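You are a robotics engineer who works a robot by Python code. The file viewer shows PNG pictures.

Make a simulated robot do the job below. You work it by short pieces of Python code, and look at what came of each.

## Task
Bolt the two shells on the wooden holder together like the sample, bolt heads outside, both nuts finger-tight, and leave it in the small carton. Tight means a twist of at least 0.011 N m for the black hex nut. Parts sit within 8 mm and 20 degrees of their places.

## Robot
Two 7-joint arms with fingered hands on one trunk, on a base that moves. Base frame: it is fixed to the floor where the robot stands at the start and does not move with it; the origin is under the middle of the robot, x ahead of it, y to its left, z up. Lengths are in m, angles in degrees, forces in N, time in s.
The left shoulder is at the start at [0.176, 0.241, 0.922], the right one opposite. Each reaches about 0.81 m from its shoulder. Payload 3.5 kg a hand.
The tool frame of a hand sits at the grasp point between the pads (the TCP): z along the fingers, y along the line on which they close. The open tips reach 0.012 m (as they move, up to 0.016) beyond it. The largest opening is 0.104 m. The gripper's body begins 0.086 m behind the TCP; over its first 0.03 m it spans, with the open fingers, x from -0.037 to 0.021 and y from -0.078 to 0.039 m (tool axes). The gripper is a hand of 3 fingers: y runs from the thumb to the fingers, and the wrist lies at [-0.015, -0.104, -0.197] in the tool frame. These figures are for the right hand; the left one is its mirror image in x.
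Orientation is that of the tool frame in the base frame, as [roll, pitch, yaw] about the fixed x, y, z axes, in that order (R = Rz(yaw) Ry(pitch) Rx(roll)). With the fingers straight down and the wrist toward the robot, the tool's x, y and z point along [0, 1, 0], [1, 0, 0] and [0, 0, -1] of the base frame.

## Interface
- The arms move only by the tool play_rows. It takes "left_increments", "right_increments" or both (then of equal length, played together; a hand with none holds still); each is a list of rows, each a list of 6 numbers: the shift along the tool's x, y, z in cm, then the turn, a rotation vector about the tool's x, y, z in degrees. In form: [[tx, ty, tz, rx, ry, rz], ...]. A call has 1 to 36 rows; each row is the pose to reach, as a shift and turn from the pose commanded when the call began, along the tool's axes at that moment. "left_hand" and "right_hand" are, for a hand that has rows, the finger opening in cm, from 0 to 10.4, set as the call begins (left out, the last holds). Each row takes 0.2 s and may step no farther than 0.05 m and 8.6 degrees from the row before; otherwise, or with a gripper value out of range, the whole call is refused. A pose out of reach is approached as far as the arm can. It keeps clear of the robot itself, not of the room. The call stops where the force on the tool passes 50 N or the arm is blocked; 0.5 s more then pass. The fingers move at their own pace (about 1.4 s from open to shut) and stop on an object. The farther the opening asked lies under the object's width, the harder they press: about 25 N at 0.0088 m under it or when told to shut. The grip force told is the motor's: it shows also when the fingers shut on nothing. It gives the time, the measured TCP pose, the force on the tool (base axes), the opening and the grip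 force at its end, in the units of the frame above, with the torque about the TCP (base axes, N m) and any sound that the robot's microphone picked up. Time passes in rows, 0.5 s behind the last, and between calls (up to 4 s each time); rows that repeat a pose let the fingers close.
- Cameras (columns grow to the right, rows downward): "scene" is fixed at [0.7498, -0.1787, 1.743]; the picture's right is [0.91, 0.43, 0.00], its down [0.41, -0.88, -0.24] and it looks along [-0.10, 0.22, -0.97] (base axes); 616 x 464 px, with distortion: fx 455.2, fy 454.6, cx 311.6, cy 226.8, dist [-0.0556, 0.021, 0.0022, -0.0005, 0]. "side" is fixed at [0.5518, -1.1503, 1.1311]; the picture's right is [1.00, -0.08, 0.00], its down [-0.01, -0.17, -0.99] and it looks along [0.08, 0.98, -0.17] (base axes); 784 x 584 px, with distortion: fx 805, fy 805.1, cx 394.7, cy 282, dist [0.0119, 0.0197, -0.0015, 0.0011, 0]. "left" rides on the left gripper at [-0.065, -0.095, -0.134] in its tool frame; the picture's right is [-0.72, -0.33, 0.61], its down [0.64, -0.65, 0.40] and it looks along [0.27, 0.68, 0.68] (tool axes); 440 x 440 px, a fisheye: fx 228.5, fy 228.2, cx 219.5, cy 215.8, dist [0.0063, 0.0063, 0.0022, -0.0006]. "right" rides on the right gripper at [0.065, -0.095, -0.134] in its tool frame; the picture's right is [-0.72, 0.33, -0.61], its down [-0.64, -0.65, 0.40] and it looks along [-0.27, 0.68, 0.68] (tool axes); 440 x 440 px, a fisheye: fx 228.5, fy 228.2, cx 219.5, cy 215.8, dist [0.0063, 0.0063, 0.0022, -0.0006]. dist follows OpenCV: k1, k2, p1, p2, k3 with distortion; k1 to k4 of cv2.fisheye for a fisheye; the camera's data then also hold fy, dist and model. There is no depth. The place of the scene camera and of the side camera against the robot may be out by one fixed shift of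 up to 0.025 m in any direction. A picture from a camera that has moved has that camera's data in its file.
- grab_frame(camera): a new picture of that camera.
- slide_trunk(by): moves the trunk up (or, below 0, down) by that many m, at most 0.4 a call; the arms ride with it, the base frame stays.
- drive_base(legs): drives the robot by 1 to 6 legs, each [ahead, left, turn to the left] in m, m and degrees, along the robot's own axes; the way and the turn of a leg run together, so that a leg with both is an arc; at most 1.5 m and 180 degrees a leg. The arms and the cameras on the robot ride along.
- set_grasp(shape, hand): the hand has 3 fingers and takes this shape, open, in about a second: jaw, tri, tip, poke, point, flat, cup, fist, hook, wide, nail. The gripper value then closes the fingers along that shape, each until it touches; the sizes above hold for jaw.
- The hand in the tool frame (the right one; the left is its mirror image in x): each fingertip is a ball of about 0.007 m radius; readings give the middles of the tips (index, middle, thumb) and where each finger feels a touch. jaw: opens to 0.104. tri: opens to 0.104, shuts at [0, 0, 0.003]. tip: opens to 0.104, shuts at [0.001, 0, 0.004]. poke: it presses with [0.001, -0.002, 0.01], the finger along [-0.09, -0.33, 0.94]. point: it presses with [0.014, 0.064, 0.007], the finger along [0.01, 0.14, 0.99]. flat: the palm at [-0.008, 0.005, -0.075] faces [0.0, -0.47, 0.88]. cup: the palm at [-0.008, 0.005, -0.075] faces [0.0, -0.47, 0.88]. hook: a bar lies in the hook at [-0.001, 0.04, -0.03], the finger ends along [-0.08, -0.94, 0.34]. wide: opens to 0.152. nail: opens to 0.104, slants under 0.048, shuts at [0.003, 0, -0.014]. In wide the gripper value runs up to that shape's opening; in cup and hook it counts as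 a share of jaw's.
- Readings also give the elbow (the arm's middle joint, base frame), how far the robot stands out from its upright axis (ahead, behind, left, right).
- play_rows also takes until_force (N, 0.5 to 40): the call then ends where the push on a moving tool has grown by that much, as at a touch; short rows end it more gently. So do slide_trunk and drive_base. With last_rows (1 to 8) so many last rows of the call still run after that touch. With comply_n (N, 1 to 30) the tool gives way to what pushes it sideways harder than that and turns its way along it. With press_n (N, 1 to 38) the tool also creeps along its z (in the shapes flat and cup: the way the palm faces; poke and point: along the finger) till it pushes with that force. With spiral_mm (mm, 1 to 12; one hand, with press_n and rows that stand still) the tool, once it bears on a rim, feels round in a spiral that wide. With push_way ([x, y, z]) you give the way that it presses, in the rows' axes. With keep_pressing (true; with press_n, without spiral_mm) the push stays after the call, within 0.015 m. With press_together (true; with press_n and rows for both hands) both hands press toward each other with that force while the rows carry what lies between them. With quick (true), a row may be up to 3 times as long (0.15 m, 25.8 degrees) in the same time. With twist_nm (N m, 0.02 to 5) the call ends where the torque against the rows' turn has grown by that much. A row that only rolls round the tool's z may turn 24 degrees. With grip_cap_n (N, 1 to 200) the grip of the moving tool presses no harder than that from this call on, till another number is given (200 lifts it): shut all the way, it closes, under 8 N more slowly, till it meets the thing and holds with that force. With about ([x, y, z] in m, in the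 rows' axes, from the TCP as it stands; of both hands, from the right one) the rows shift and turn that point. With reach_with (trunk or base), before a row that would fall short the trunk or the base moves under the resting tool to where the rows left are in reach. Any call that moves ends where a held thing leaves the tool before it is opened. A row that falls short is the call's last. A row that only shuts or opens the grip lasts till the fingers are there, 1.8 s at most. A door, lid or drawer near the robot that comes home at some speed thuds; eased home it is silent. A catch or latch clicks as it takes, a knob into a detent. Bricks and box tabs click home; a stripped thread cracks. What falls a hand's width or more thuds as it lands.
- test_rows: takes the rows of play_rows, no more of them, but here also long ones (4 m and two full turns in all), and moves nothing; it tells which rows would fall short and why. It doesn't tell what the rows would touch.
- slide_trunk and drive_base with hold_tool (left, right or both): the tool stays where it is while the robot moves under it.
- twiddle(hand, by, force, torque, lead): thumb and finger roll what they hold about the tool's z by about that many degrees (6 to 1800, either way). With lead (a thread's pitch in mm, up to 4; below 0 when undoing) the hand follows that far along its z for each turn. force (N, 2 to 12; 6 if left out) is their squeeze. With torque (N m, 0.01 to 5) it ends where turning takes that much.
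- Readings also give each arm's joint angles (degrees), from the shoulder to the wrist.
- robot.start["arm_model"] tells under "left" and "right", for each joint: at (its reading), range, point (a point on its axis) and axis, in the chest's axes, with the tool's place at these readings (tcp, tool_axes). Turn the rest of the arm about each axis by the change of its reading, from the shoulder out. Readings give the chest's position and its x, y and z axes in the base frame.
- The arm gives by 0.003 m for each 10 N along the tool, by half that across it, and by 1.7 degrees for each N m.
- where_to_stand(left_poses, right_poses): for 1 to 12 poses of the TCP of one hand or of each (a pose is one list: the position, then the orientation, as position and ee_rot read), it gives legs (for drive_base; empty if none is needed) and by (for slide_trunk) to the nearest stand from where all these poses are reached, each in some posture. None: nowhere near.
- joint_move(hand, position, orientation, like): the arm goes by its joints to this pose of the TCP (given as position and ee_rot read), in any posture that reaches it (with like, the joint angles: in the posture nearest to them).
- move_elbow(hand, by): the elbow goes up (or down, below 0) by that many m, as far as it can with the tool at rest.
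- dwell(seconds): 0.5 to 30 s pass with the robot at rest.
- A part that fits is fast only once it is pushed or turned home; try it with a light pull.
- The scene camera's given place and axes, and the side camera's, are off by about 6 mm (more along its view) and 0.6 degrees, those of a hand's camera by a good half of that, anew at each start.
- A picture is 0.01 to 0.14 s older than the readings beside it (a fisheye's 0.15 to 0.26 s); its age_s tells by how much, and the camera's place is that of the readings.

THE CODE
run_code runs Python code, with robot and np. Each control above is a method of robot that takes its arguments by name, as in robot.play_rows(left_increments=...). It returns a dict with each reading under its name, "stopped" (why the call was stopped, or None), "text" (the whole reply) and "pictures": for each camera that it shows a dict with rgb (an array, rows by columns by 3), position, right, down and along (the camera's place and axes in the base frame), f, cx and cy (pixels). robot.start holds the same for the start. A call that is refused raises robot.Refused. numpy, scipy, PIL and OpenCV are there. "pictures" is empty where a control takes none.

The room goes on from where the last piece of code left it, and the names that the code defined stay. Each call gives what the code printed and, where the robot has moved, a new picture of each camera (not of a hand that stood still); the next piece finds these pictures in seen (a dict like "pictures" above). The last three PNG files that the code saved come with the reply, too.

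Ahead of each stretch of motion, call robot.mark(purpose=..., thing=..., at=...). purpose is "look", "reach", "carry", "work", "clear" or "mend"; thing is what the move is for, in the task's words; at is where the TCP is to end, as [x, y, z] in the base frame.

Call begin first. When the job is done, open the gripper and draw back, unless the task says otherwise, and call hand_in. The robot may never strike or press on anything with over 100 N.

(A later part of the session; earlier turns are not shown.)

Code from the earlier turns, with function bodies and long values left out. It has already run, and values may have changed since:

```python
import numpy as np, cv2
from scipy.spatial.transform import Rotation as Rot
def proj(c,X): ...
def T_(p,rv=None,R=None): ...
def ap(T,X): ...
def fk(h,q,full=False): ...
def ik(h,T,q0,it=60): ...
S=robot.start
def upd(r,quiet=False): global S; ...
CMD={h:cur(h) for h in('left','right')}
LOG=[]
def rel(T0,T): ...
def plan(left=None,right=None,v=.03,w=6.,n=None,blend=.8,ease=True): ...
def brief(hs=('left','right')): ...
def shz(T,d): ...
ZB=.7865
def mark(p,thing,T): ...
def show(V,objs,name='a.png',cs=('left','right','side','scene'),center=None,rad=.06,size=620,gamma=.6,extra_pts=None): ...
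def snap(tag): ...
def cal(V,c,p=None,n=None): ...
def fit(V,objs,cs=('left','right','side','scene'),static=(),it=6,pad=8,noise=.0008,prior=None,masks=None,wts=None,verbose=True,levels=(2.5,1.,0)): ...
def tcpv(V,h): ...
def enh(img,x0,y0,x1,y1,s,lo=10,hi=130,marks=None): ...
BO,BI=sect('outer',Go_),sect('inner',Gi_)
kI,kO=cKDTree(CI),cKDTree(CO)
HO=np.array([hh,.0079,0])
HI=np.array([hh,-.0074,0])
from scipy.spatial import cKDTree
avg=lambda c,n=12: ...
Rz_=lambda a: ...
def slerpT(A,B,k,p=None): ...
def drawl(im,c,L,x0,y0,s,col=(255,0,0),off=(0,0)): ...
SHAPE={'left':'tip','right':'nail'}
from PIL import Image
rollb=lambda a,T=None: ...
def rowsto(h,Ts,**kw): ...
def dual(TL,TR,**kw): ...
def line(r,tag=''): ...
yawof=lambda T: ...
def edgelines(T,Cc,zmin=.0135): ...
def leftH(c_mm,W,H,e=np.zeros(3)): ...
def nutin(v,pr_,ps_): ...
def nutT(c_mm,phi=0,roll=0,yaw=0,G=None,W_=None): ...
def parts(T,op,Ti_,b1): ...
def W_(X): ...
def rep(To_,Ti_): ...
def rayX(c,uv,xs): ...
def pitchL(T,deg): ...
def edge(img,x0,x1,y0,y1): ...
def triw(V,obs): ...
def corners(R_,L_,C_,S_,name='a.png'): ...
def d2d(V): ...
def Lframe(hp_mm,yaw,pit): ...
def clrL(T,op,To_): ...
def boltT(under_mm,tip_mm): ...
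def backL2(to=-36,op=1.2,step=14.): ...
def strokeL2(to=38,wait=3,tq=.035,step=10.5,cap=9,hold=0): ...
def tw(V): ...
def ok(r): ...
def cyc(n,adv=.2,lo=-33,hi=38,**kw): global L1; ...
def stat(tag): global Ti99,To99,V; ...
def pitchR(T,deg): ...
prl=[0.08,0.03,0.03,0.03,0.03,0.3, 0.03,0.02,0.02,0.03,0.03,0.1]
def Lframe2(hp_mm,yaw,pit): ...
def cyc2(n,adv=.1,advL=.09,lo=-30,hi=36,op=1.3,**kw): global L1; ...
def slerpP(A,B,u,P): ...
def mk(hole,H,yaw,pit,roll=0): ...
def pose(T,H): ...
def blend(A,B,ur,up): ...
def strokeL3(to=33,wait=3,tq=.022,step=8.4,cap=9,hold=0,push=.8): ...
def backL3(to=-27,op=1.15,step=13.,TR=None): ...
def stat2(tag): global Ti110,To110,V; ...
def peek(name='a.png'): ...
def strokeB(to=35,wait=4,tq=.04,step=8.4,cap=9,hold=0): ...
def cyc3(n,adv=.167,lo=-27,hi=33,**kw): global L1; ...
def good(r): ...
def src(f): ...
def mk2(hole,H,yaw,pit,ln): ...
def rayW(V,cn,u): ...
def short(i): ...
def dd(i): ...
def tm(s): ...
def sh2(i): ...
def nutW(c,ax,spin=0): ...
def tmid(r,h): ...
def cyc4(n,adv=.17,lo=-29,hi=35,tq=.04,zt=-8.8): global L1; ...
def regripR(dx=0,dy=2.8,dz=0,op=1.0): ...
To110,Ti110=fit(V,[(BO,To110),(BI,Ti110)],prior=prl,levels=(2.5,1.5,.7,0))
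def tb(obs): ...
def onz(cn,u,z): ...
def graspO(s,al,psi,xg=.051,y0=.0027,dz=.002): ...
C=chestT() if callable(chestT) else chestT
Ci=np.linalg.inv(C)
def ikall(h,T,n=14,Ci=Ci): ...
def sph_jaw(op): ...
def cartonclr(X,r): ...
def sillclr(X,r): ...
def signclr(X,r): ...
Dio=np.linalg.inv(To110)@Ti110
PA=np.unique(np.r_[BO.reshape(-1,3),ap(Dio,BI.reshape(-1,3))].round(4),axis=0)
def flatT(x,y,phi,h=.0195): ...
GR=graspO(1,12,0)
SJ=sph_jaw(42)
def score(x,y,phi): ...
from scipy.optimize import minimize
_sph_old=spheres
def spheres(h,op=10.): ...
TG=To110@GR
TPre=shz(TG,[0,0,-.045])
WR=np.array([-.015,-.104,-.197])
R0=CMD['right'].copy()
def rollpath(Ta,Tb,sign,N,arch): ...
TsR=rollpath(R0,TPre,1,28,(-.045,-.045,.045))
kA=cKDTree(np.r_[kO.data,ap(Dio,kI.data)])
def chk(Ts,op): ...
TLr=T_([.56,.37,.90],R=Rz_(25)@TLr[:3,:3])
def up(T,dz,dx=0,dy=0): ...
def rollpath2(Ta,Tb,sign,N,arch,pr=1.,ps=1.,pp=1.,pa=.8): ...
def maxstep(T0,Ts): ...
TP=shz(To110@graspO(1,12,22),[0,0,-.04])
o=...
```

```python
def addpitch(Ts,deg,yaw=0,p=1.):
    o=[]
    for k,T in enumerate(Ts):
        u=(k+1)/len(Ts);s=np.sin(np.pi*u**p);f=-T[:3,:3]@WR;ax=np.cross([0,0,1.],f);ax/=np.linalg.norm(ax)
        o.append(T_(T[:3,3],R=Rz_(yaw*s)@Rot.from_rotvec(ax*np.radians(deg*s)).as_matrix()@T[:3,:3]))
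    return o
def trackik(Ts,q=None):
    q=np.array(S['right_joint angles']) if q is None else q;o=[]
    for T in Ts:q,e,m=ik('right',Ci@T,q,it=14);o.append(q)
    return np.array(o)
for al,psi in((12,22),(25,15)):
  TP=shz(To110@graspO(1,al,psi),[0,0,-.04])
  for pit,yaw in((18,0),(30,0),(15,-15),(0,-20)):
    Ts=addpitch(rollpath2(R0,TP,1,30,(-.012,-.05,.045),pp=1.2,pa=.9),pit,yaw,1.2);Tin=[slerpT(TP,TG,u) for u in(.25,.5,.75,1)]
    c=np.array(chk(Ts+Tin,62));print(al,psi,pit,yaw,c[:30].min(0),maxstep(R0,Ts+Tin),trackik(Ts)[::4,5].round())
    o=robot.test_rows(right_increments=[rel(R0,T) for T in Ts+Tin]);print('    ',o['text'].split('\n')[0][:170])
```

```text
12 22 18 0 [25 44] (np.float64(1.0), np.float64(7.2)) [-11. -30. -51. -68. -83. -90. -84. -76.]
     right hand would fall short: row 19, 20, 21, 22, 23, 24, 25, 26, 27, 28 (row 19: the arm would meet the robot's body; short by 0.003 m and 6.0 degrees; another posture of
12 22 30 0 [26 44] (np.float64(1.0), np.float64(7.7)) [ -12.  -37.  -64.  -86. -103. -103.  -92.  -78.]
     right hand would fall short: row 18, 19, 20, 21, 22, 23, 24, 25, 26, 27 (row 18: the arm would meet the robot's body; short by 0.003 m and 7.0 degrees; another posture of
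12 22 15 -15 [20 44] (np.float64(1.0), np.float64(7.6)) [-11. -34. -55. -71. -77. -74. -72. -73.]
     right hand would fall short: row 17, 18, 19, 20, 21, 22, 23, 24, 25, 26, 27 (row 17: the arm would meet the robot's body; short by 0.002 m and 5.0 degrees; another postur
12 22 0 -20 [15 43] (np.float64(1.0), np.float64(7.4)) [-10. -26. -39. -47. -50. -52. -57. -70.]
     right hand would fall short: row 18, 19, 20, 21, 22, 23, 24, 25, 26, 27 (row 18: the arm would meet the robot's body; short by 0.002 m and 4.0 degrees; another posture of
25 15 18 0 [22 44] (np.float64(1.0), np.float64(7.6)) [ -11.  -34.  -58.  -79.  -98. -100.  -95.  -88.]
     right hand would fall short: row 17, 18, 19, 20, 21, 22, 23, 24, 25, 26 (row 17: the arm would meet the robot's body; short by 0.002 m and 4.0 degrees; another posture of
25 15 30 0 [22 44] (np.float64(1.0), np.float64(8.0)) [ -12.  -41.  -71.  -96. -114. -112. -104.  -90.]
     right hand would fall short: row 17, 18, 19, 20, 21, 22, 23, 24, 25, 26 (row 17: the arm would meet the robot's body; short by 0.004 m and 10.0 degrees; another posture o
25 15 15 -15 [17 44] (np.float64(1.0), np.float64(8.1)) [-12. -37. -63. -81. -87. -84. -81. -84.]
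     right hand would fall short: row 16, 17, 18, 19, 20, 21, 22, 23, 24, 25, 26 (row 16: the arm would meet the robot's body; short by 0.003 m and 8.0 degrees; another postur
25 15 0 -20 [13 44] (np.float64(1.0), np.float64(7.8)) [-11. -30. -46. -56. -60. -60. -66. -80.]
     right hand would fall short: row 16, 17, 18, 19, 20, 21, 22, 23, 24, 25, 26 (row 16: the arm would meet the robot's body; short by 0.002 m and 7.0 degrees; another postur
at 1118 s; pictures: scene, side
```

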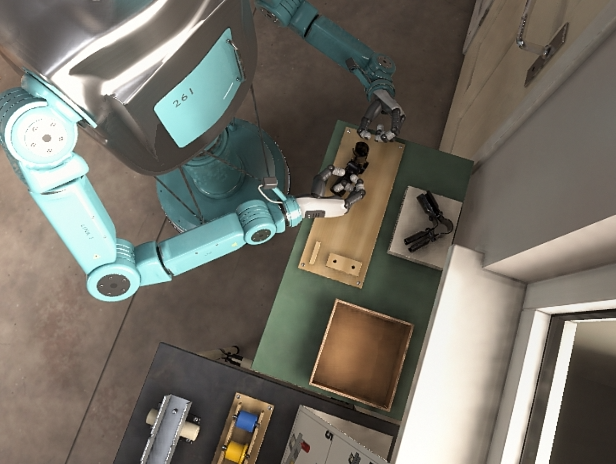

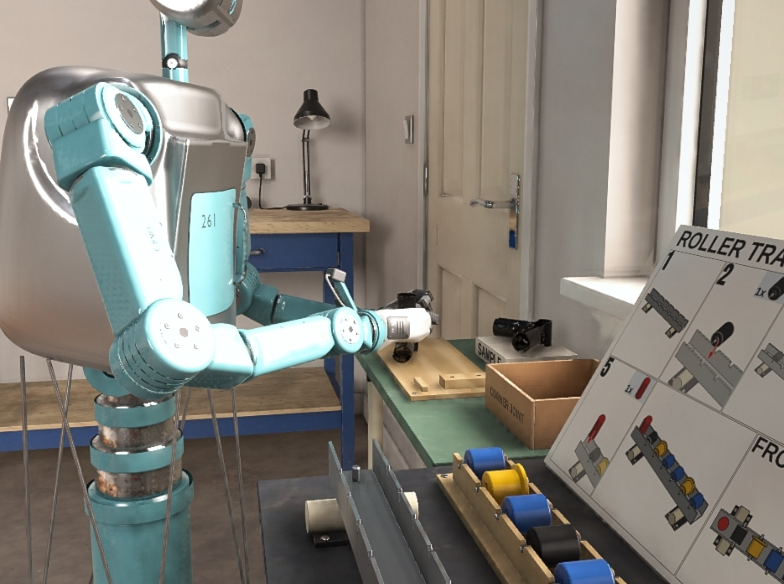

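```python
qs=np.array(S['right_joint angles'])
def jpath(qa,qb,N=24):
    Ts=[C@fk('right',qa+(qb-qa)*u) for u in np.linspace(0,1,N+1)];return Ts
def ikel(T,q0):
    q,e,m=ik('right',Ci@T,q0,it=14);return q,e,m
for al,psi,back in((12,22,.05),(12,28,.06),(18,25,.06)):
  TP=shz(To110@graspO(1,al,psi),[0,0,-back])
  for q0 in([33,19,-75,105,-55,-17,-8],[45,22,-82,110,-20,-25,-25],[60,24,-92,112,10,-25,-35]):
    q,e,m=ikel(TP,np.array(q0,float));Ts=jpath(qs,q);c=np.array(chk(Ts,104));_,ps,_=fk('right',q,True)
    print(al,psi,q.round(),round(e*1000,2),'elbow',ap(C,ps[3]).round(2),'min clr',c.min(0),c[::3,0])
```

```text
12 22 [ 46.  27. -89. 122. -29. -34. -15.] 0.0 elbow [ 0.39 -0.24  0.92] min clr [ -8 -22] [45 15 -8 -8 -3 17 12 13 45]
12 22 [ 40.  26. -82. 122. -23. -31. -26.] 0.0 elbow [ 0.37 -0.23  0.9 ] min clr [ -8 -21] [45 16 -7 -8 -4 15 12 14 45]
12 22 [ 35.  25. -78. 122. -19. -29. -33.] 0.0 elbow [ 0.35 -0.22  0.89] min clr [ -9 -21] [45 16 -7 -8 -5 14 13 14 45]
12 28 [ 50.  31. -91. 123. -27. -26. -14.] 0.0 elbow [ 0.39 -0.26  0.94] min clr [ -8 -15] [45 16 -7 -8 -4 15 11 17 47]
12 28 [ 44.  31. -84. 123. -19. -24. -26.] 0.0 elbow [ 0.38 -0.25  0.92] min clr [ -8 -14] [45 17 -7 -8 -6 13 11 17 47]
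12 28 [ 40.  30. -80. 123. -13. -23. -35.] 0.0 elbow [ 0.36 -0.25  0.91] min clr [ -8 -14] [45 17 -7 -8 -7 12 11 17 47]
18 25 [ 55.  29. -92. 126. -16. -36. -16.] 0.0 elbow [ 0.42 -0.25  0.95] min clr [-8 -4] [45 15 -8 -8 -1 20 19 26 54]
18 25 [ 49.  29. -87. 126. -11. -35. -25.] 0.0 elbow [ 0.4  -0.25  0.93] min clr [-8 -6] [45 16 -8 -7 -3 17 18 26 54]
18 25 [ 44.  28. -82. 126.  -6. -34. -33.] 0.0 elbow [ 0.38 -0.24  0.92] min clr [-8 -6] [45 17 -7 -8 -5 15 18 25 54]
at 1118 s; pictures: none, as the robot has not moved
```

```python
TP=shz(To110@graspO(1,12,22),[0,0,-.04])
mark('reach','the bolted shells',TG)
r=upd(robot.set_grasp(shape='jaw',hand='right'),True);LOG.append(r['text']);SHAPE['right']='jaw';line(r);print(r['stopped'],S['right_fingertips'],S['right_opening'])
r=upd(robot.move_elbow(hand='right',by=.11),True);LOG.append(r['text']);print(r['stopped'],S['right_elbow'],S['right_joint angles']);brief(['right'])
for arch,pp in(((-.005,-.05,.05),1.),((-.012,-.05,.045),1.2)):
    Ts=rollpath2(CMD['right'],TP,1,28,arch,pp=pp,pa=.85);Tin=[slerpT(TP,TG,u) for u in(.25,.5,.75,1)]
    c=np.array(chk(Ts+Tin,62));print(arch,c[:28].min(0),maxstep(CMD['right'],Ts+Tin))
    o=robot.test_rows(right_increments=[rel(CMD['right'],T) for T in Ts+Tin]);print('    ',o['text'].split('\n')[0][:200])
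```

```text
1118.8 FL [0.2, 0.7, -0.8] FR [-0.2, -0.1, -0.7] g 0.0 0.1 L None R None
None [[0.0053, 0.0585, 0.0025], [-0.0112, 0.0538, 0.0041], [0.0011, -0.0567, 0.0023]] 0.0942
None [0.3792, -0.2549, 0.9247] [43.9, 31.0, -76.2, 102.8, -38.1, -9.8, 163.1]
right pos [0.6662, 0.1488, 0.8481] rot [-179.8, -79.2, 84.4] F [-0.2, 0.8, -0.3] M [0.04, -0.02, 0.0] open 0.1028 grip 0.2 
   tips [[0.0069, 0.0567, 0.0032], [-0.0106, 0.0593, 0.0046], [0.0002, -0.0593, 0.0021]] q [43.9, 31.0, -76.2, 102.8, -38.1, -9.8, 163.1] err(tool mm,deg) [-0.1 -0.1 -2.6  0.   0.3  0.1]
(-0.005, -0.05, 0.05) [19 46] (np.float64(1.0), np.float64(7.4))
     right hand would fall short: row 20, 21, 22, 23, 24, 25, 26 (row 20: the arm would meet the robot's body; short by 0.004 m and 5.0 degrees; another posture of the arm reaches the last pose; with reach
(-0.012, -0.05, 0.045) [22 44] (np.float64(1.0), np.float64(7.4))
     right hand would fall short: row 20, 21, 22, 23, 24, 25, 26 (row 20: the arm would meet the robot's body; short by 0.003 m and 4.0 degrees; another posture of the arm reaches the last pose; with reach
at 1120 s; pictures: scene, right, side
```

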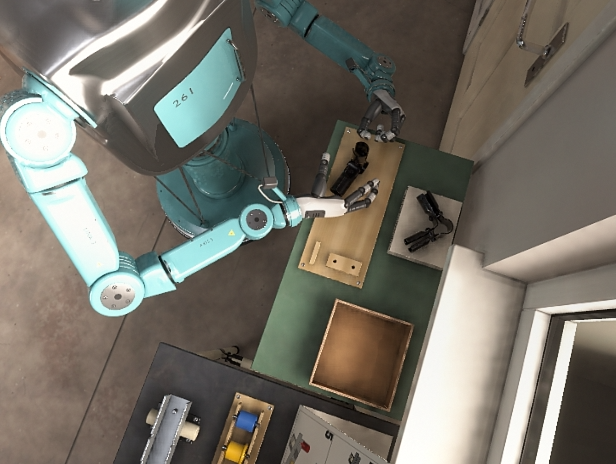

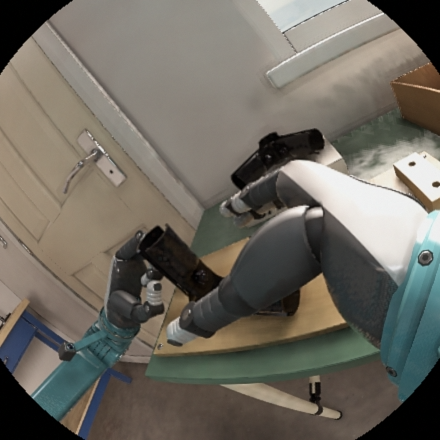

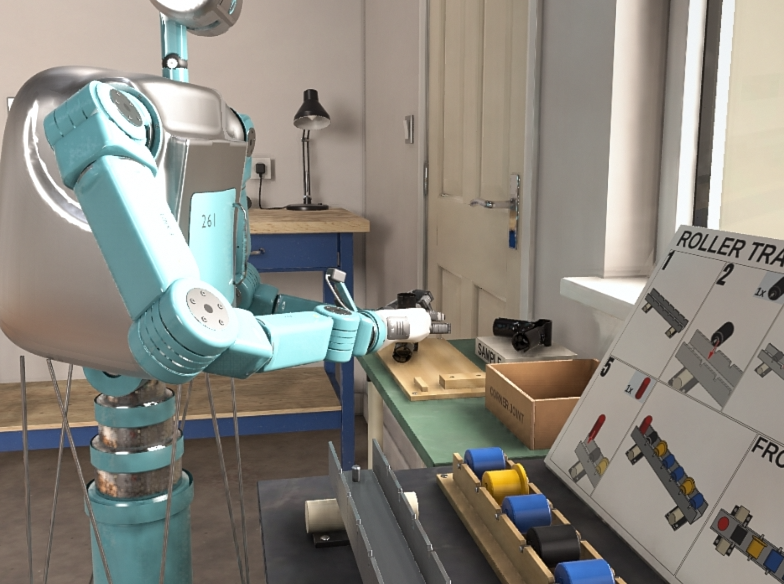

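```python
R0=CMD['right'].copy()
Ts=rollpath2(R0,TP,1,28,(-.012,-.05,.045),pp=1.2,pa=.85)
for k in range(19,28):
    o=robot.test_rows(right_increments=[rel(R0,T) for T in Ts[:18]+[Ts[k]]]);print(k+1,o['text'].split('\n')[0][:150])
for pit,yaw in((-12,0),(0,15),(-10,15),(0,28),(10,25)):
    T2=addpitch(rollpath2(R0,TP,1,28,(-.012,-.05,.055),pp=1.2,pa=.85),pit,yaw,1.6);Tin=[slerpT(TP,TG,u) for u in(.25,.5,.75,1)]
    c=np.array(chk(T2+Tin,62));print(pit,yaw,c[:28].min(0),maxstep(R0,T2+Tin))
    o=robot.test_rows(right_increments=[rel(R0,T) for T in T2+Tin]);print('    ',o['text'].split('\n')[0][:170])
```

```text
20 right hand would fall short: row 19 (row 19: the arm would meet the robot's body; short by 0.003 m and 4.0 degrees; another posture of the arm reaches
21 right hand would fall short: row 19 (row 19: the arm would meet the robot's body; short by 0.008 m and 10.0 degrees; another posture of the arm reache
22 right hand would fall short: row 19 (row 19: the arm would meet the robot's body; short by 0.015 m and 18.0 degrees; another posture of the arm reache
23 right hand would fall short: row 19 (row 19: the arm would meet the robot's body; short by 0.021 m and 25.0 degrees; another posture of the arm reache
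24 right hand would fall short: row 19 (row 19: the arm would meet the robot's body; short by 0.027 m and 32.0 degrees; another posture of the arm reache
25 right hand would fall short: row 19 (row 19: the arm would meet the robot's body; short by 0.034 m and 40.0 degrees; another posture of the arm reache
26 every row is in reach
27 every row is in reach
28 every row is in reach
-12 0 [17 41] (np.float64(1.1), np.float64(7.6))
     right hand would fall short: row 23, 24, 25, 26 (row 23: the arm would meet the robot's body; short by 0.009 m and 8.0 degrees; another posture of the arm reaches the las
0 15 [28 46] (np.float64(1.1), np.float64(8.4))
     right hand would fall short: row 22, 23, 24, 25, 26 (row 22: the arm would meet the robot's body; short by 0.009 m and 11.0 degrees; another posture of the arm reaches th
-10 15 [25 41] (np.float64(1.1), np.float64(8.4))
     every row is in reach
0 28 [29 46] (np.float64(1.1), np.float64(9.6))
     every row is in reach
10 25 [29 46] (np.float64(1.1), np.float64(9.6))
     every row is in reach
at 1120 s; pictures: scene, side
```

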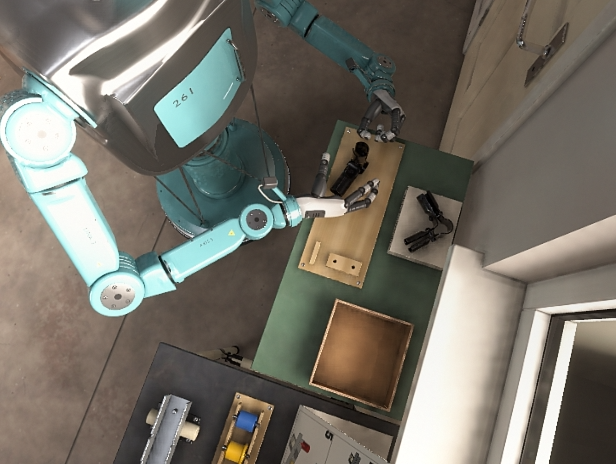

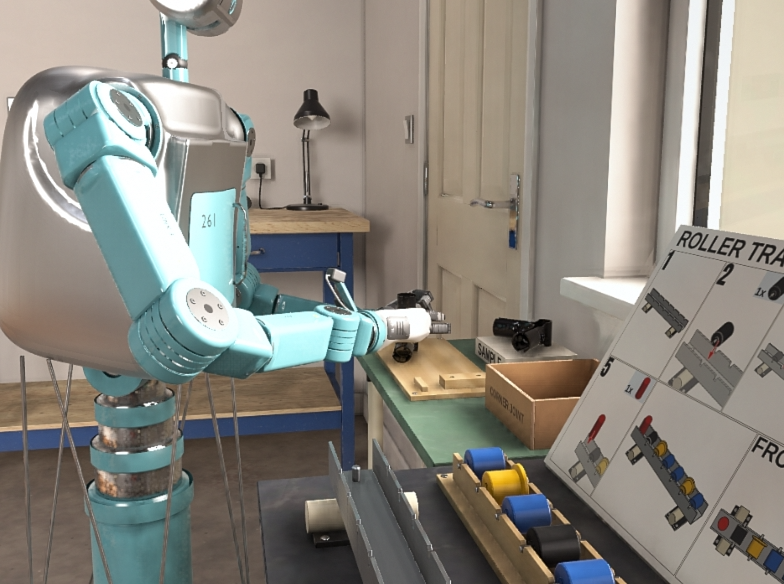

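```python
def appr(TP,N=31):return addpitch(rollpath2(R0,TP,1,N,(-.012,-.05,.055),pp=1.2,pa=.85),-7,21,1.6)
TsA=appr(TP);Tin=[slerpT(TP,TG,u) for u in(.25,.5,.75,1)]
print(np.array(chk(TsA,104))[:4].min(0),np.array(chk(TsA,62)).min(0),maxstep(R0,TsA+Tin))
print(robot.test_rows(right_increments=[rel(R0,T) for T in TsA+Tin])['text'].split('\n')[0][:170])
phi=-98
f=lambda p:-(score(p[0],p[1],phi)*[1,1,.6,.6]).min();c0=np.array([.859,-.144])
s=minimize(f,c0,method='Nelder-Mead',options=dict(xatol=1e-4,fatol=.05,initial_simplex=[c0,c0+[.01,0],c0+[0,.01]]));print(s.x,score(*s.x,phi))
TOF=flatT(*s.x,phi);TF=TOF@GR
TA=up(TF,.10,-.012,.005)
def carry(T0,TA,N=24):
    sp=np.minimum(1,np.minimum(np.arange(N)+1,N-np.arange(N))/3.);U=np.cumsum(sp)/sp.sum();o=[]
    for u in U:
        p=T0[:3,3]*(1-u)+TA[:3,3]*u+np.array([-.03,-.02,.02])*np.sin(np.pi*u)
        o.append(slerpT(T0,TA,u,p))
    return o
TL1=up(TG,.035);TsC=carry(TL1,TA)
def envclr(X,r):
    sm=np.hypot(np.hypot(np.maximum(.785-X[:,0],0),np.maximum(np.maximum(.03-X[:,1],X[:,1]-.21),0)),np.maximum(X[:,2]-.852,0))-r
    fl=np.where(X[:,0]+r>.585+(.27-X[:,1])*.124,X[:,2]-r-np.where((X[:,1]<0)&(X[:,1]>-.06),.801,ZB),1)
    return [round(v.min()*1000) for v in(fl,sm,cartonclr(X,r),sillclr(X,r),signclr(X,r))]
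Gi=np.linalg.inv(GR)
for T in [TL1]+TsC[1::2]:print(T[:3,3].round(3),'asm',envclr(ap(T@Gi,PA),np.zeros(len(PA))),'hand',envclr(ap(T,SJ[:,:3]),SJ[:,3]))
rows=TsA[2::3]+[TP,TG,TL1]+TsC[1::2]+[TF];print(len(rows),maxstep(TL1,TsC))
print(robot.test_rows(right_increments=[rel(R0,T) for T in rows])['text'].split('\n')[0][:250])
```

```text
[46 45] [29 44] (np.float64(1.0), np.float64(8.0))
every row is in reach
[ 0.85711535 -0.14730105] [15.93407157 15.9324494  40.7816317  52.77872514]
[0.668 0.189 0.89 ] asm [36, 93, 218, 190, 433] hand [90, 107, 270, 187, 486]
[0.671 0.169 0.893] asm [35, 91, 204, 190, 418] hand [95, 104, 251, 185, 466]
[0.679 0.129 0.9  ] asm [35, 86, 180, 187, 391] hand [100, 98, 215, 180, 428]
[0.687 0.089 0.906] asm [37, 81, 160, 183, 366] hand [104, 92, 181, 174, 392]
[0.698 0.051 0.911] asm [41, 74, 142, 178, 345] hand [107, 86, 149, 167, 357]
[0.71  0.014 0.915] asm [32, 64, 122, 172, 312] hand [95, 79, 120, 158, 322]
[ 0.724 -0.022  0.917] asm [38, 55, 96, 163, 272] hand [97, 78, 94, 147, 289]
[ 0.741 -0.056  0.918] asm [45, 58, 71, 153, 234] hand [112, 93, 73, 134, 255]
[ 0.76  -0.088  0.917] asm [55, 73, 54, 138, 197] hand [112, 118, 61, 119, 215]
[ 0.782 -0.119  0.914] asm [76, 95, 40, 119, 161] hand [111, 146, 59, 101, 176]
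[ 0.805 -0.149  0.911] asm [85, 120, 38, 99, 127] hand [110, 175, 59, 79, 137]
[ 0.829 -0.178  0.907] asm [94, 145, 43, 76, 95] hand [108, 204, 65, 56, 86]
[ 0.841 -0.193  0.905] asm [96, 154, 49, 63, 80] hand [105, 216, 66, 44, 60]
26 (np.float64(2.1), np.float64(5.4))
right hand would fall short: row 18, 19, 20, 21, 22, 23, 24, 25, 26 (row 18: joint 5, 7 at its end (1 is at the shoulder); short by 0.041 m and 12.0 degrees; another posture of the arm reaches the last pose; with reach_with the robot looks for a plac
at 1120 s; pictures: scene, side
```

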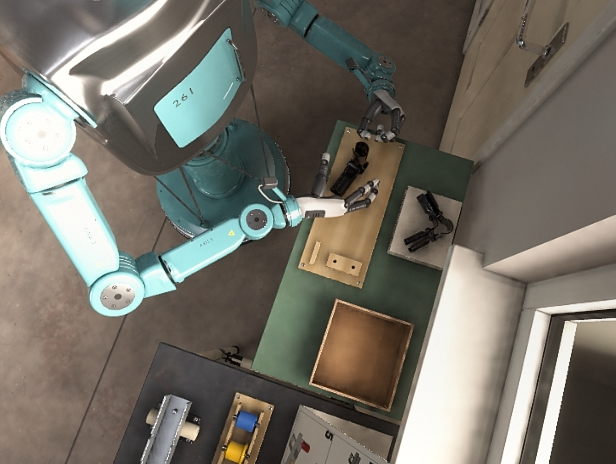

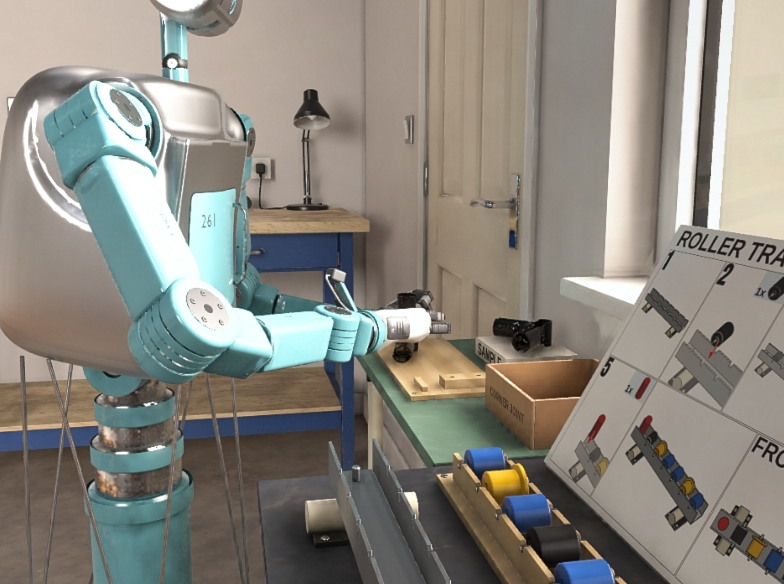

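```python
def tst(rows):return robot.test_rows(right_increments=[rel(CMD['right'],T) for T in rows])['text'].split('\n')[0][:190]
Ts=rollpath2(R0,TP,1,28,(-.012,-.05,.045),pp=1.2,pa=.85)
tail=[TP,TG,TL1]+TsC[1::2]+[TF]
print(tst(Ts[2:18:3]+tail))
print(tst([TP,TG,TL1]+TsC[1::2]+[TF]))
for pit,yaw in((-4,12),(0,18),(-14,8),(-20,0),(-20,-10),(10,22),(20,25),(25,10)):
    T2=addpitch(rollpath2(R0,TP,1,28,(-.012,-.05,.055),pp=1.2,pa=.85),pit,yaw,1.6)
    print(pit,yaw,tst(T2[1::2]+tail[1:]))
```

```text
every row is in reach
every row is in reach
-4 12 right hand would fall short: row 11, 12, 13 (row 11: the arm would meet the robot's body; short by 0.006 m and 7.0 degrees; another posture of the arm reaches the last pose; with reach_with 
0 18 right hand would fall short: row 21, 22, 23, 24, 25, 26, 27, 28, 29 (row 21: joint 5, 7 at its end (1 is at the shoulder); short by 0.04 m and 12.0 degrees; another posture of the arm reache
-14 8 right hand would fall short: row 21, 22, 23, 24, 25, 26, 27, 28, 29 (row 21: joint 5, 7 at its end (1 is at the shoulder); short by 0.041 m and 12.0 degrees; another posture of the arm reach
-20 0 right hand would fall short: row 21, 22, 23, 24, 25, 26, 27, 28, 29 (row 21: joint 5, 7 at its end (1 is at the shoulder); short by 0.041 m and 12.0 degrees; another posture of the arm reach
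-20 -10 right hand would fall short: row 12 (row 12: the arm would meet the robot's body; short by 0.006 m and 7.0 degrees; another posture of the arm reaches the last pose; with reach_with the robo
10 22 right hand would fall short: row 21, 22, 23, 24, 25, 26, 27, 28, 29 (row 21: joint 5, 7 at its end (1 is at the shoulder); short by 0.04 m and 12.0 degrees; another posture of the arm reache
20 25 right hand would fall short: row 21, 22, 23, 24, 25, 26, 27, 28, 29 (row 21: joint 5, 7 at its end (1 is at the shoulder); short by 0.04 m and 12.0 degrees; another posture of the arm reache
25 10 right hand would fall short: row 9, 10, 11, 12, 13 (row 9: the arm would meet the robot's body; short by 0.003 m and 6.0 degrees; another posture of the arm reaches the last pose; with reach
at 1120 s; pictures: scene, side
```

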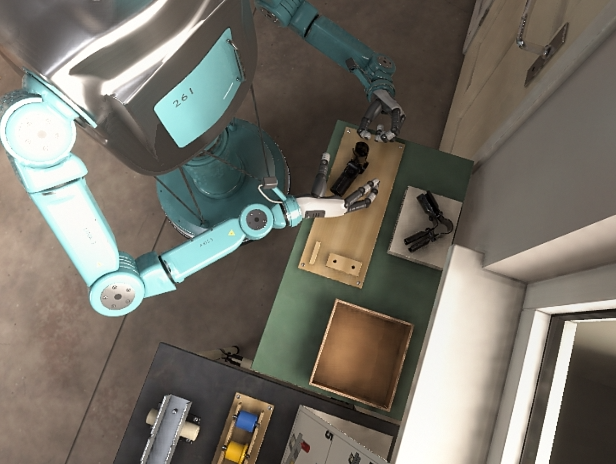

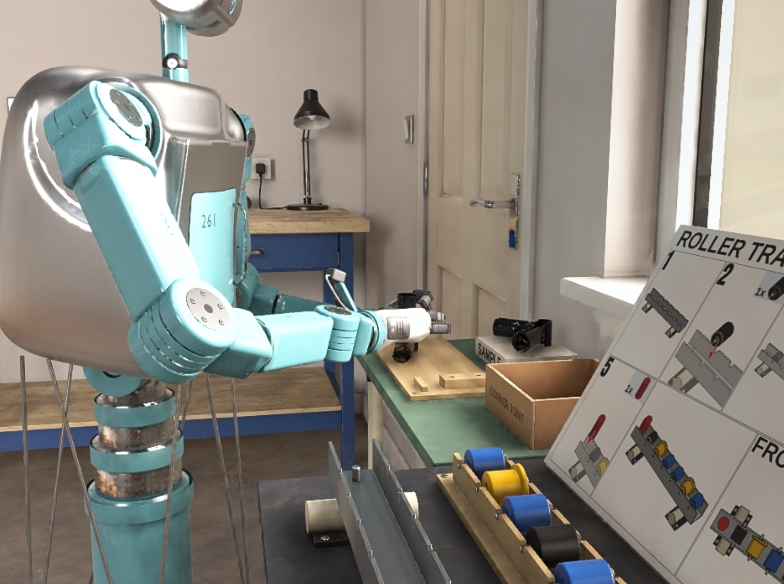

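```python
mid=Ts[17];D1=[slerpT(mid,TP,u) for u in np.linspace(0,1,11)[1:]]
print('dense slerp',tst(Ts[2:18:3]+D1+[TG,TL1]+TsC[3::4]+[TF]))
for arch in((-.012,-.05,.06),(-.03,-.04,.08)):
    T3=rollpath2(R0,TP,-1,25,arch,pp=1.2,pa=.8);c=np.array(chk(T3,62))
    print('other way',arch,c.min(0),maxstep(R0,T3),[min(envclr(ap(T,sph_jaw(62)[:,:3]),sph_jaw(62)[:,3])) for T in T3[::3]])
    print('   ',tst(T3+[TG,TL1]+TsC[3::4]+[TF]))
```

```text
dense slerp right hand would fall short: row 9, 10, 11, 12, 13, 14 (row 9: the arm would meet the robot's body; short by 0.008 m and 8.0 degrees; another posture of the arm reaches the last pose; with r
other way (-0.012, -0.05, 0.06) [18 52] (np.float64(1.3), np.float64(7.1)) [52, 77, 86, 88, 86, 81, 76, 71, 63]
    every row is in reach
other way (-0.03, -0.04, 0.08) [24 54] (np.float64(1.6), np.float64(7.1)) [54, 89, 103, 108, 105, 97, 87, 76, 63]
    every row is in reach
at 1120 s; pictures: scene, side
```

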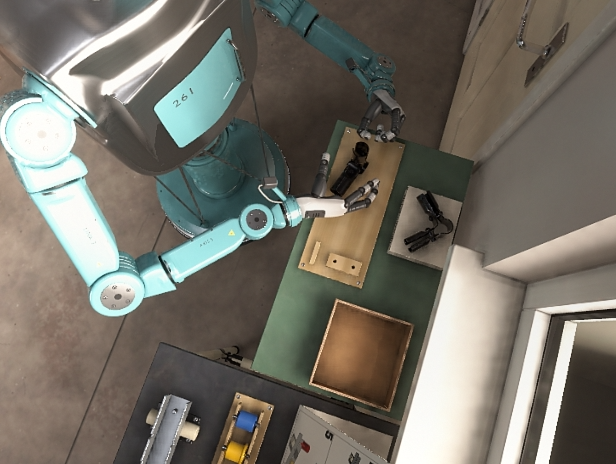

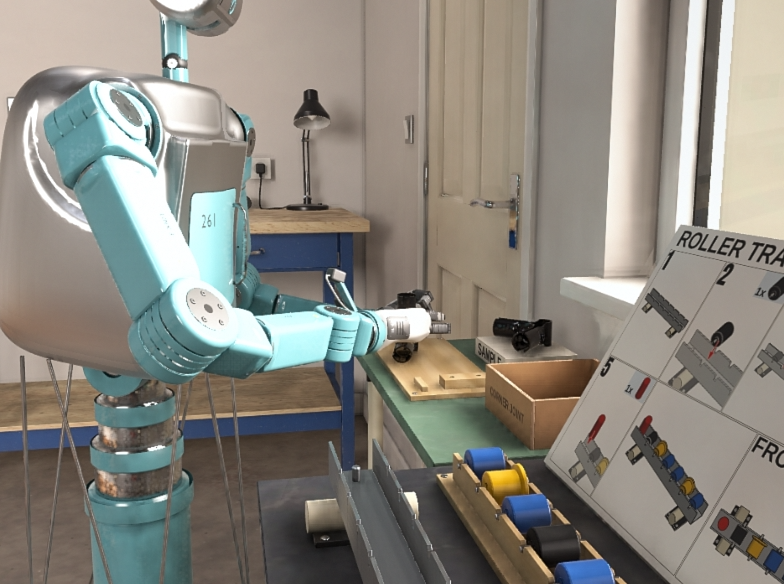

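```python
T3=rollpath2(R0,TP,-1,24,(-.03,-.04,.075),pp=1.2,pa=.8);print(np.array(chk(T3,62)).min(0),np.array(chk(T3[:4],104)).min(0),maxstep(R0,T3))
t1=tst(T3[1::2]+[TG,TL1]+carry(TL1,TA,20)+[TF]);print(t1)
Lp=plan(left=TLr,n=13)['left'];Lp=Lp+[Lp[-1]]*(len(T3)-len(Lp));print(maxstep(CMD['left'],Lp))
t2=robot.test_rows(left_increments=[rel(CMD['left'],T) for T in Lp],right_increments=[rel(R0,T) for T in T3])['text'].split('\n')[0];print(t2)
if 'every row' in t1 and 'every row' in t2:
    mark('reach','the bolted shells',TG)
    r=dual(Lp,T3,right_hand=6.2);line(r);brief(['right']);print(S['right_elbow'])
    V=snap('pre side grasp')
    a,b=fit(V,[(BO,To110),(BI,Ti110)],prior=prl,levels=(1.5,.7,0));print(pose(a,HO),pose(b,HI))
    show(V,[ap(a,BO),ap(b,BI)],'b.png',rad=.075,gamma=.7)
```

```text
[24 54] [41 54] (np.float64(1.6), np.float64(7.4))
every row is in reach
(np.float64(1.8), np.float64(3.9))
every row is in reach
 1125.4 FL [-0.2, -0.3, -0.2] FR [-0.5, -0.8, 0.2] g 0.0 0.1 L None R None
right pos [0.6293, 0.1781, 0.8632] rot [176.0, 78.2, -172.0] F [-0.5, -0.8, 0.2] M [0.01, -0.02, -0.01] open 0.0616 grip 0.1 
   tips [[0.0058, 0.0381, 0.0043], [-0.0109, 0.0378, 0.0044], [0.0004, -0.0384, 0.0028]] q [81.2, 16.7, -124.1, 120.0, -42.8, -54.4, 28.2] err(tool mm,deg) [-0.3 -2.1 -0.6 -0.1 -0.   0.3]
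[0.5058, -0.2145, 1.0352]
pre side grasp 224 left cam-cmd [2.6 0.9 2. ] read-cmd [1.5 0.4 1.3] rot [ 0.2  0.3 -0. ]
pre side grasp 224 right cam-cmd [-0.2 -1.9  1.6] read-cmd [-0.1 -2.2  0.4] rot [-0.1 -0.2  0.4]
fit 354.2 moved [-0.4 -0.3 -0.  -0.4  0.2  1.2 -1.7 -0.3 -1.2  1.2 -1.7  1.8] cam offs [ 0.6  0.3  0.  -0.3  0.  -0.4]
([28.6, 3.6, -4.7], 'yaw -5.1 pitch -0.8 lean -0.3') ([25.7, -9.0, -4.1], 'yaw -4.4 pitch 1.1 lean 1.7')
at 1125 s; pictures: scene, right, left, side, b.png
```

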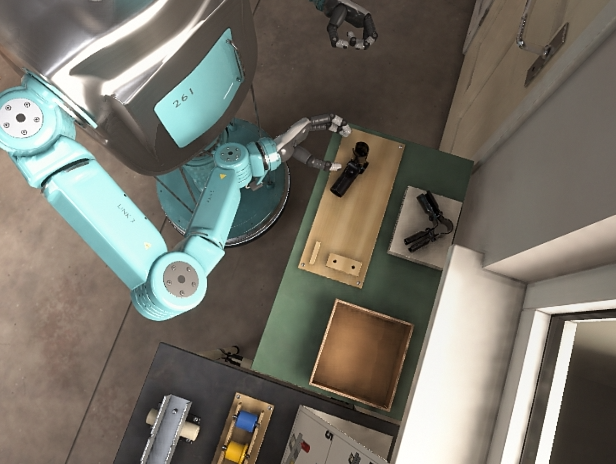

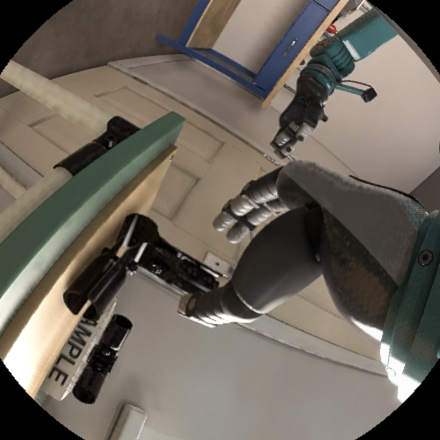

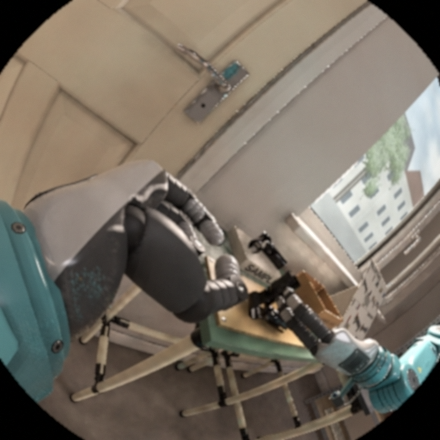

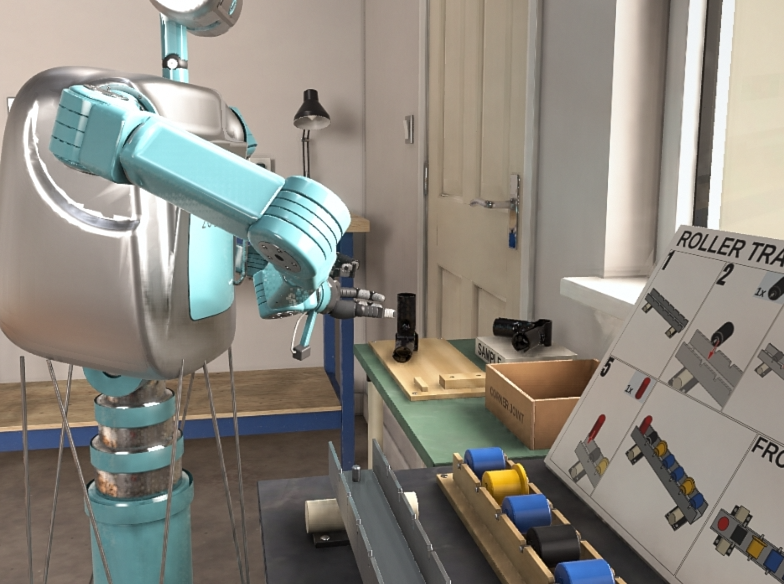

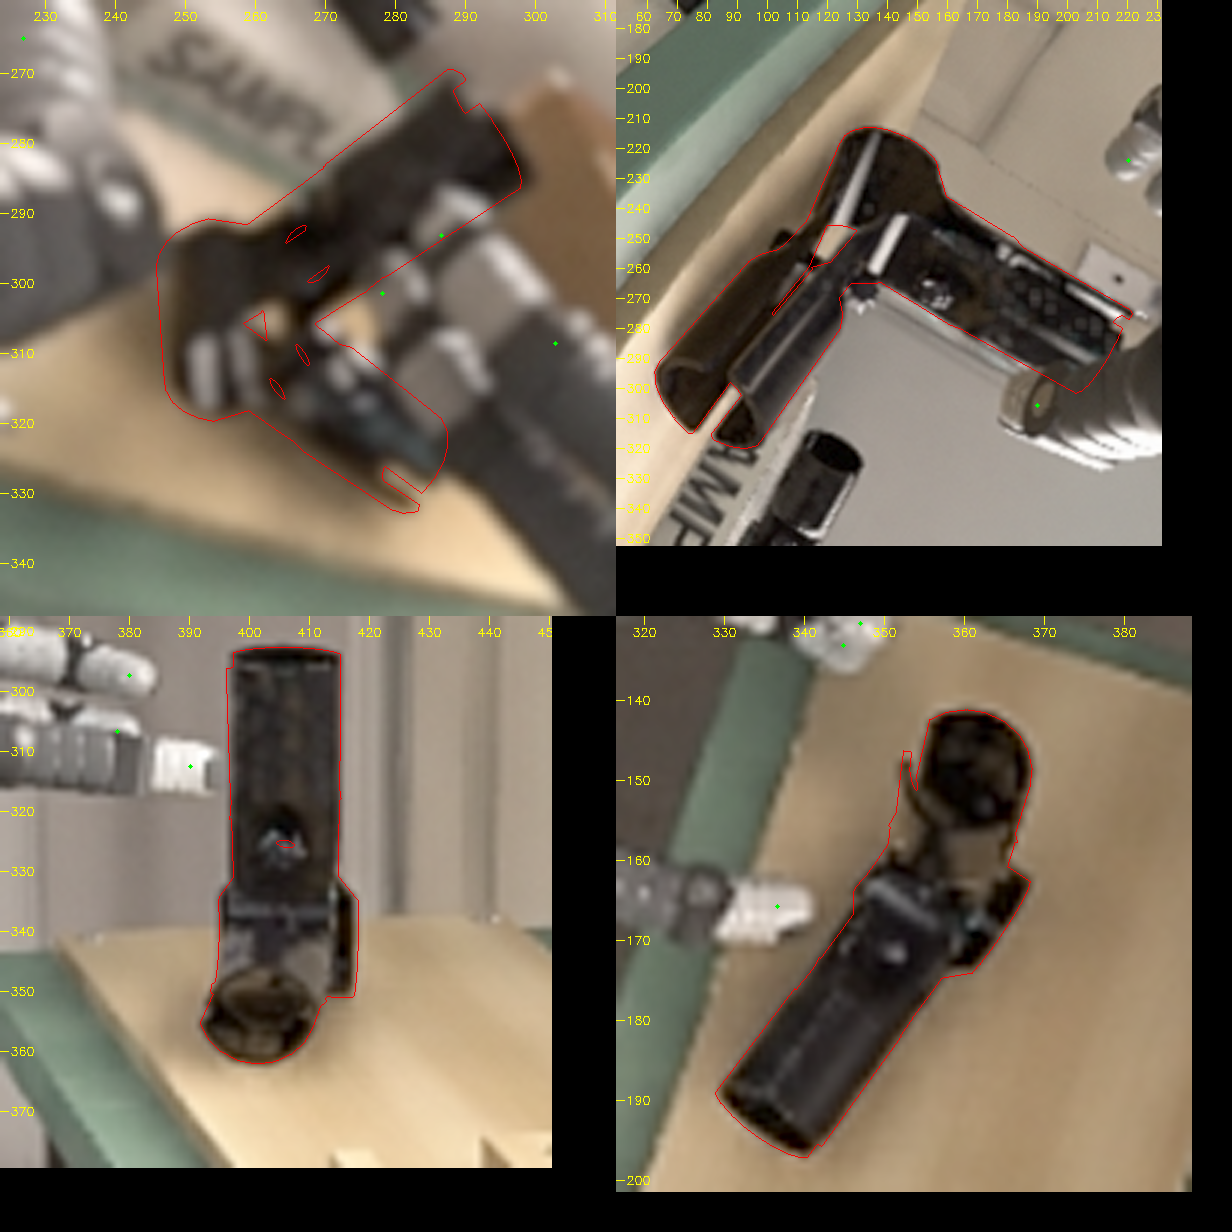

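```python
To110,Ti110=a,b
R_=avg('right',40)
c=cal(V,'right')
def boltL(T,c0,ax,free=17.3,L=25):
    # lines of head, nut and shank; c0 = centre under the head (outer's frame, mm)
    ax=np.array(ax,float);ax/=np.linalg.norm(ax);u=np.cross(ax,[0,0,1.]);u/=np.linalg.norm(u);v=np.cross(ax,u);o=[]
    for s,r_ in((-6,5),(0,5),(free,5.4),(free+5,5.4),(L,2.7)):
        P=np.array([np.array(c0)+ax*s+r_*(u*np.cos(t)+v*np.sin(t)) for t in np.linspace(0,2*np.pi,19)])/1000
        o.append(ap(T,P))
    return o
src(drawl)
im=enh(R_,92,235,172,295,17,0,170)
Image.fromarray(im).save('a.png')
Ls=boltL(To110,(29,9.2,0),(-.13,-1,0))+boltL(To110,(-9.2,-28.2,0),(1,.22,0))
im2=im.copy()
for P in Ls:
    uv=(proj(c,P)-[92,235]+.5)*17;cv2.polylines(im2,[uv.astype(np.int32)],False,(255,0,0),1)
Image.fromarray(im2).save('b.png')
```

```text
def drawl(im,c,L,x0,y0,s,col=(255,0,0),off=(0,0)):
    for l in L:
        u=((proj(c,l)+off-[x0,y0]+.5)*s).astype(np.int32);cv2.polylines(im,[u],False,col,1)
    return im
at 1125 s; pictures: a.png, b.png
```

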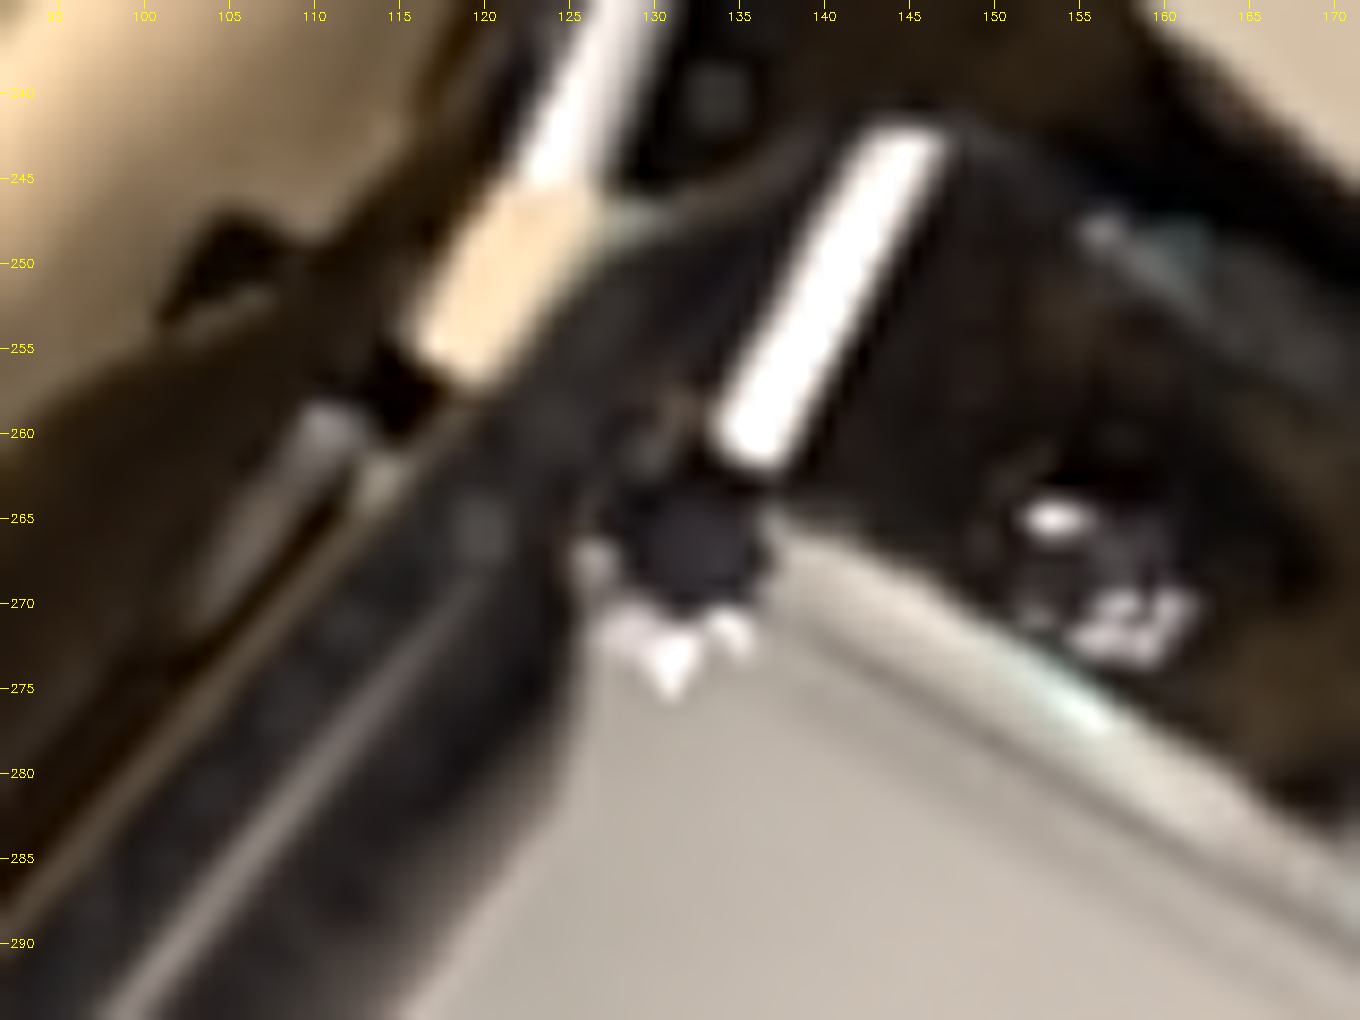

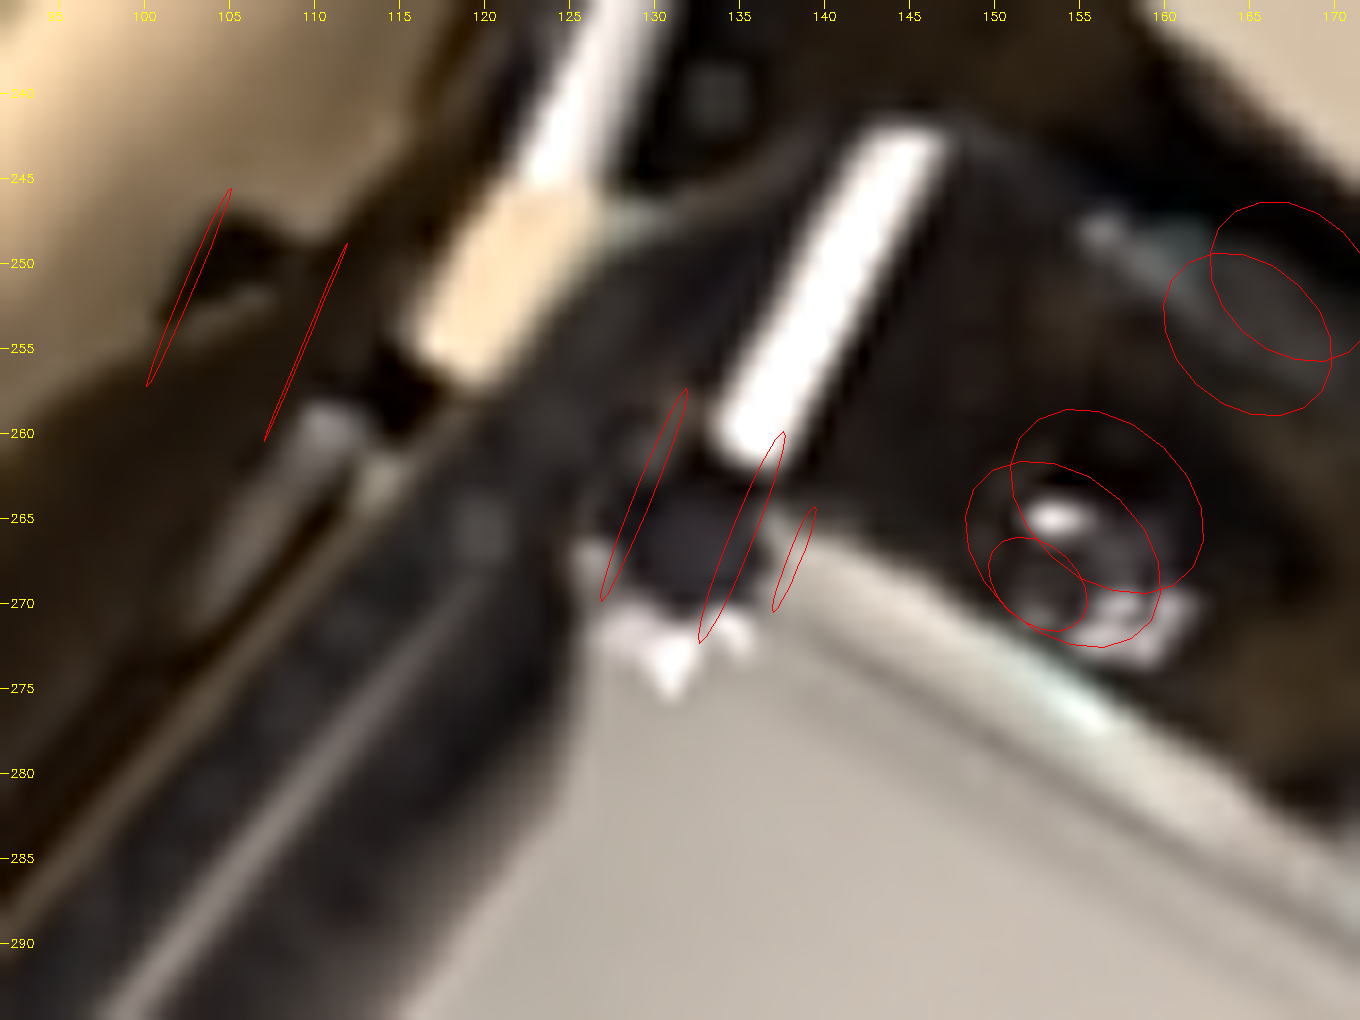

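```python
To110=mk2((29.2,3.6,-4.6),HO,-4.8,0.2,0)
GR=graspO(1,12,0,xg=.052,y0=.0018,dz=.002);TG=To110@GR
TGc=up(TG,-.001,0,.0012)
Tin=plan(right=TGc,n=7)['right'];print(chk(Tin,62),tst(Tin))
mark('reach','the bolted shells',TGc)
r=rowsto('right',Tin,right_hand=5.2);line(r)
V=snap('at side grasp')
a,b=fit(V,[(BO,To110),(BI,Ti110)],cs=('right','side','scene'),prior=prl,levels=(1.5,.7,0));print(pose(a,HO),pose(b,HI))
Tt=tcpv(V,'right');print('tips in outer frame',(ap(np.linalg.inv(a)@Tt,np.array(S['right_fingertips']))*1000).round(1))
show(V,[ap(a,BO),ap(b,BI)],'b.png',rad=.075,gamma=.7)
```

```text
[(27, 62), (22, 61), (18, 59), (16, 58), (15, 56), (15, 55), (14, 54)] every row is in reach
t 1127.3
  + right joints allow a turn about the tool's z of : [90.0, -120.0]
 1127.3 FL [0.0, -0.6, 0.3] FR [0.7, -0.5, 0.1] g 0.1 0.0 L None R None
at side grasp 225 left cam-cmd [2.5 1.2 2.2] read-cmd [1.4 0.7 1.5] rot [ 0.2  0.3 -0. ]
at side grasp 225 right cam-cmd [-1.8 -2.7  2.5] read-cmd [-1.8 -2.5  1.3] rot [-0.1  0.4  0.4]
fit 432.8 moved [ 0.1  0.1 -0.1  0.2  0.4  0.4  0.5 -0.4  0.9 -1.4 -0.8 -0.9] cam offs [ 0.4  0.1 -1.9]
([29.1, 3.8, -4.7], 'yaw -4.5 pitch -0.2 lean -0.4') ([26.5, -9.5, -3.5], 'yaw -6.0 pitch 2.1 lean 2.7')
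tips in outer frame [[ 45.2  32.7   1.3]
 [ 61.2  33.1  -2.5]
 [ 49.9 -34.2   1.5]]
at 1127 s; pictures: scene, right, side, b.png
```

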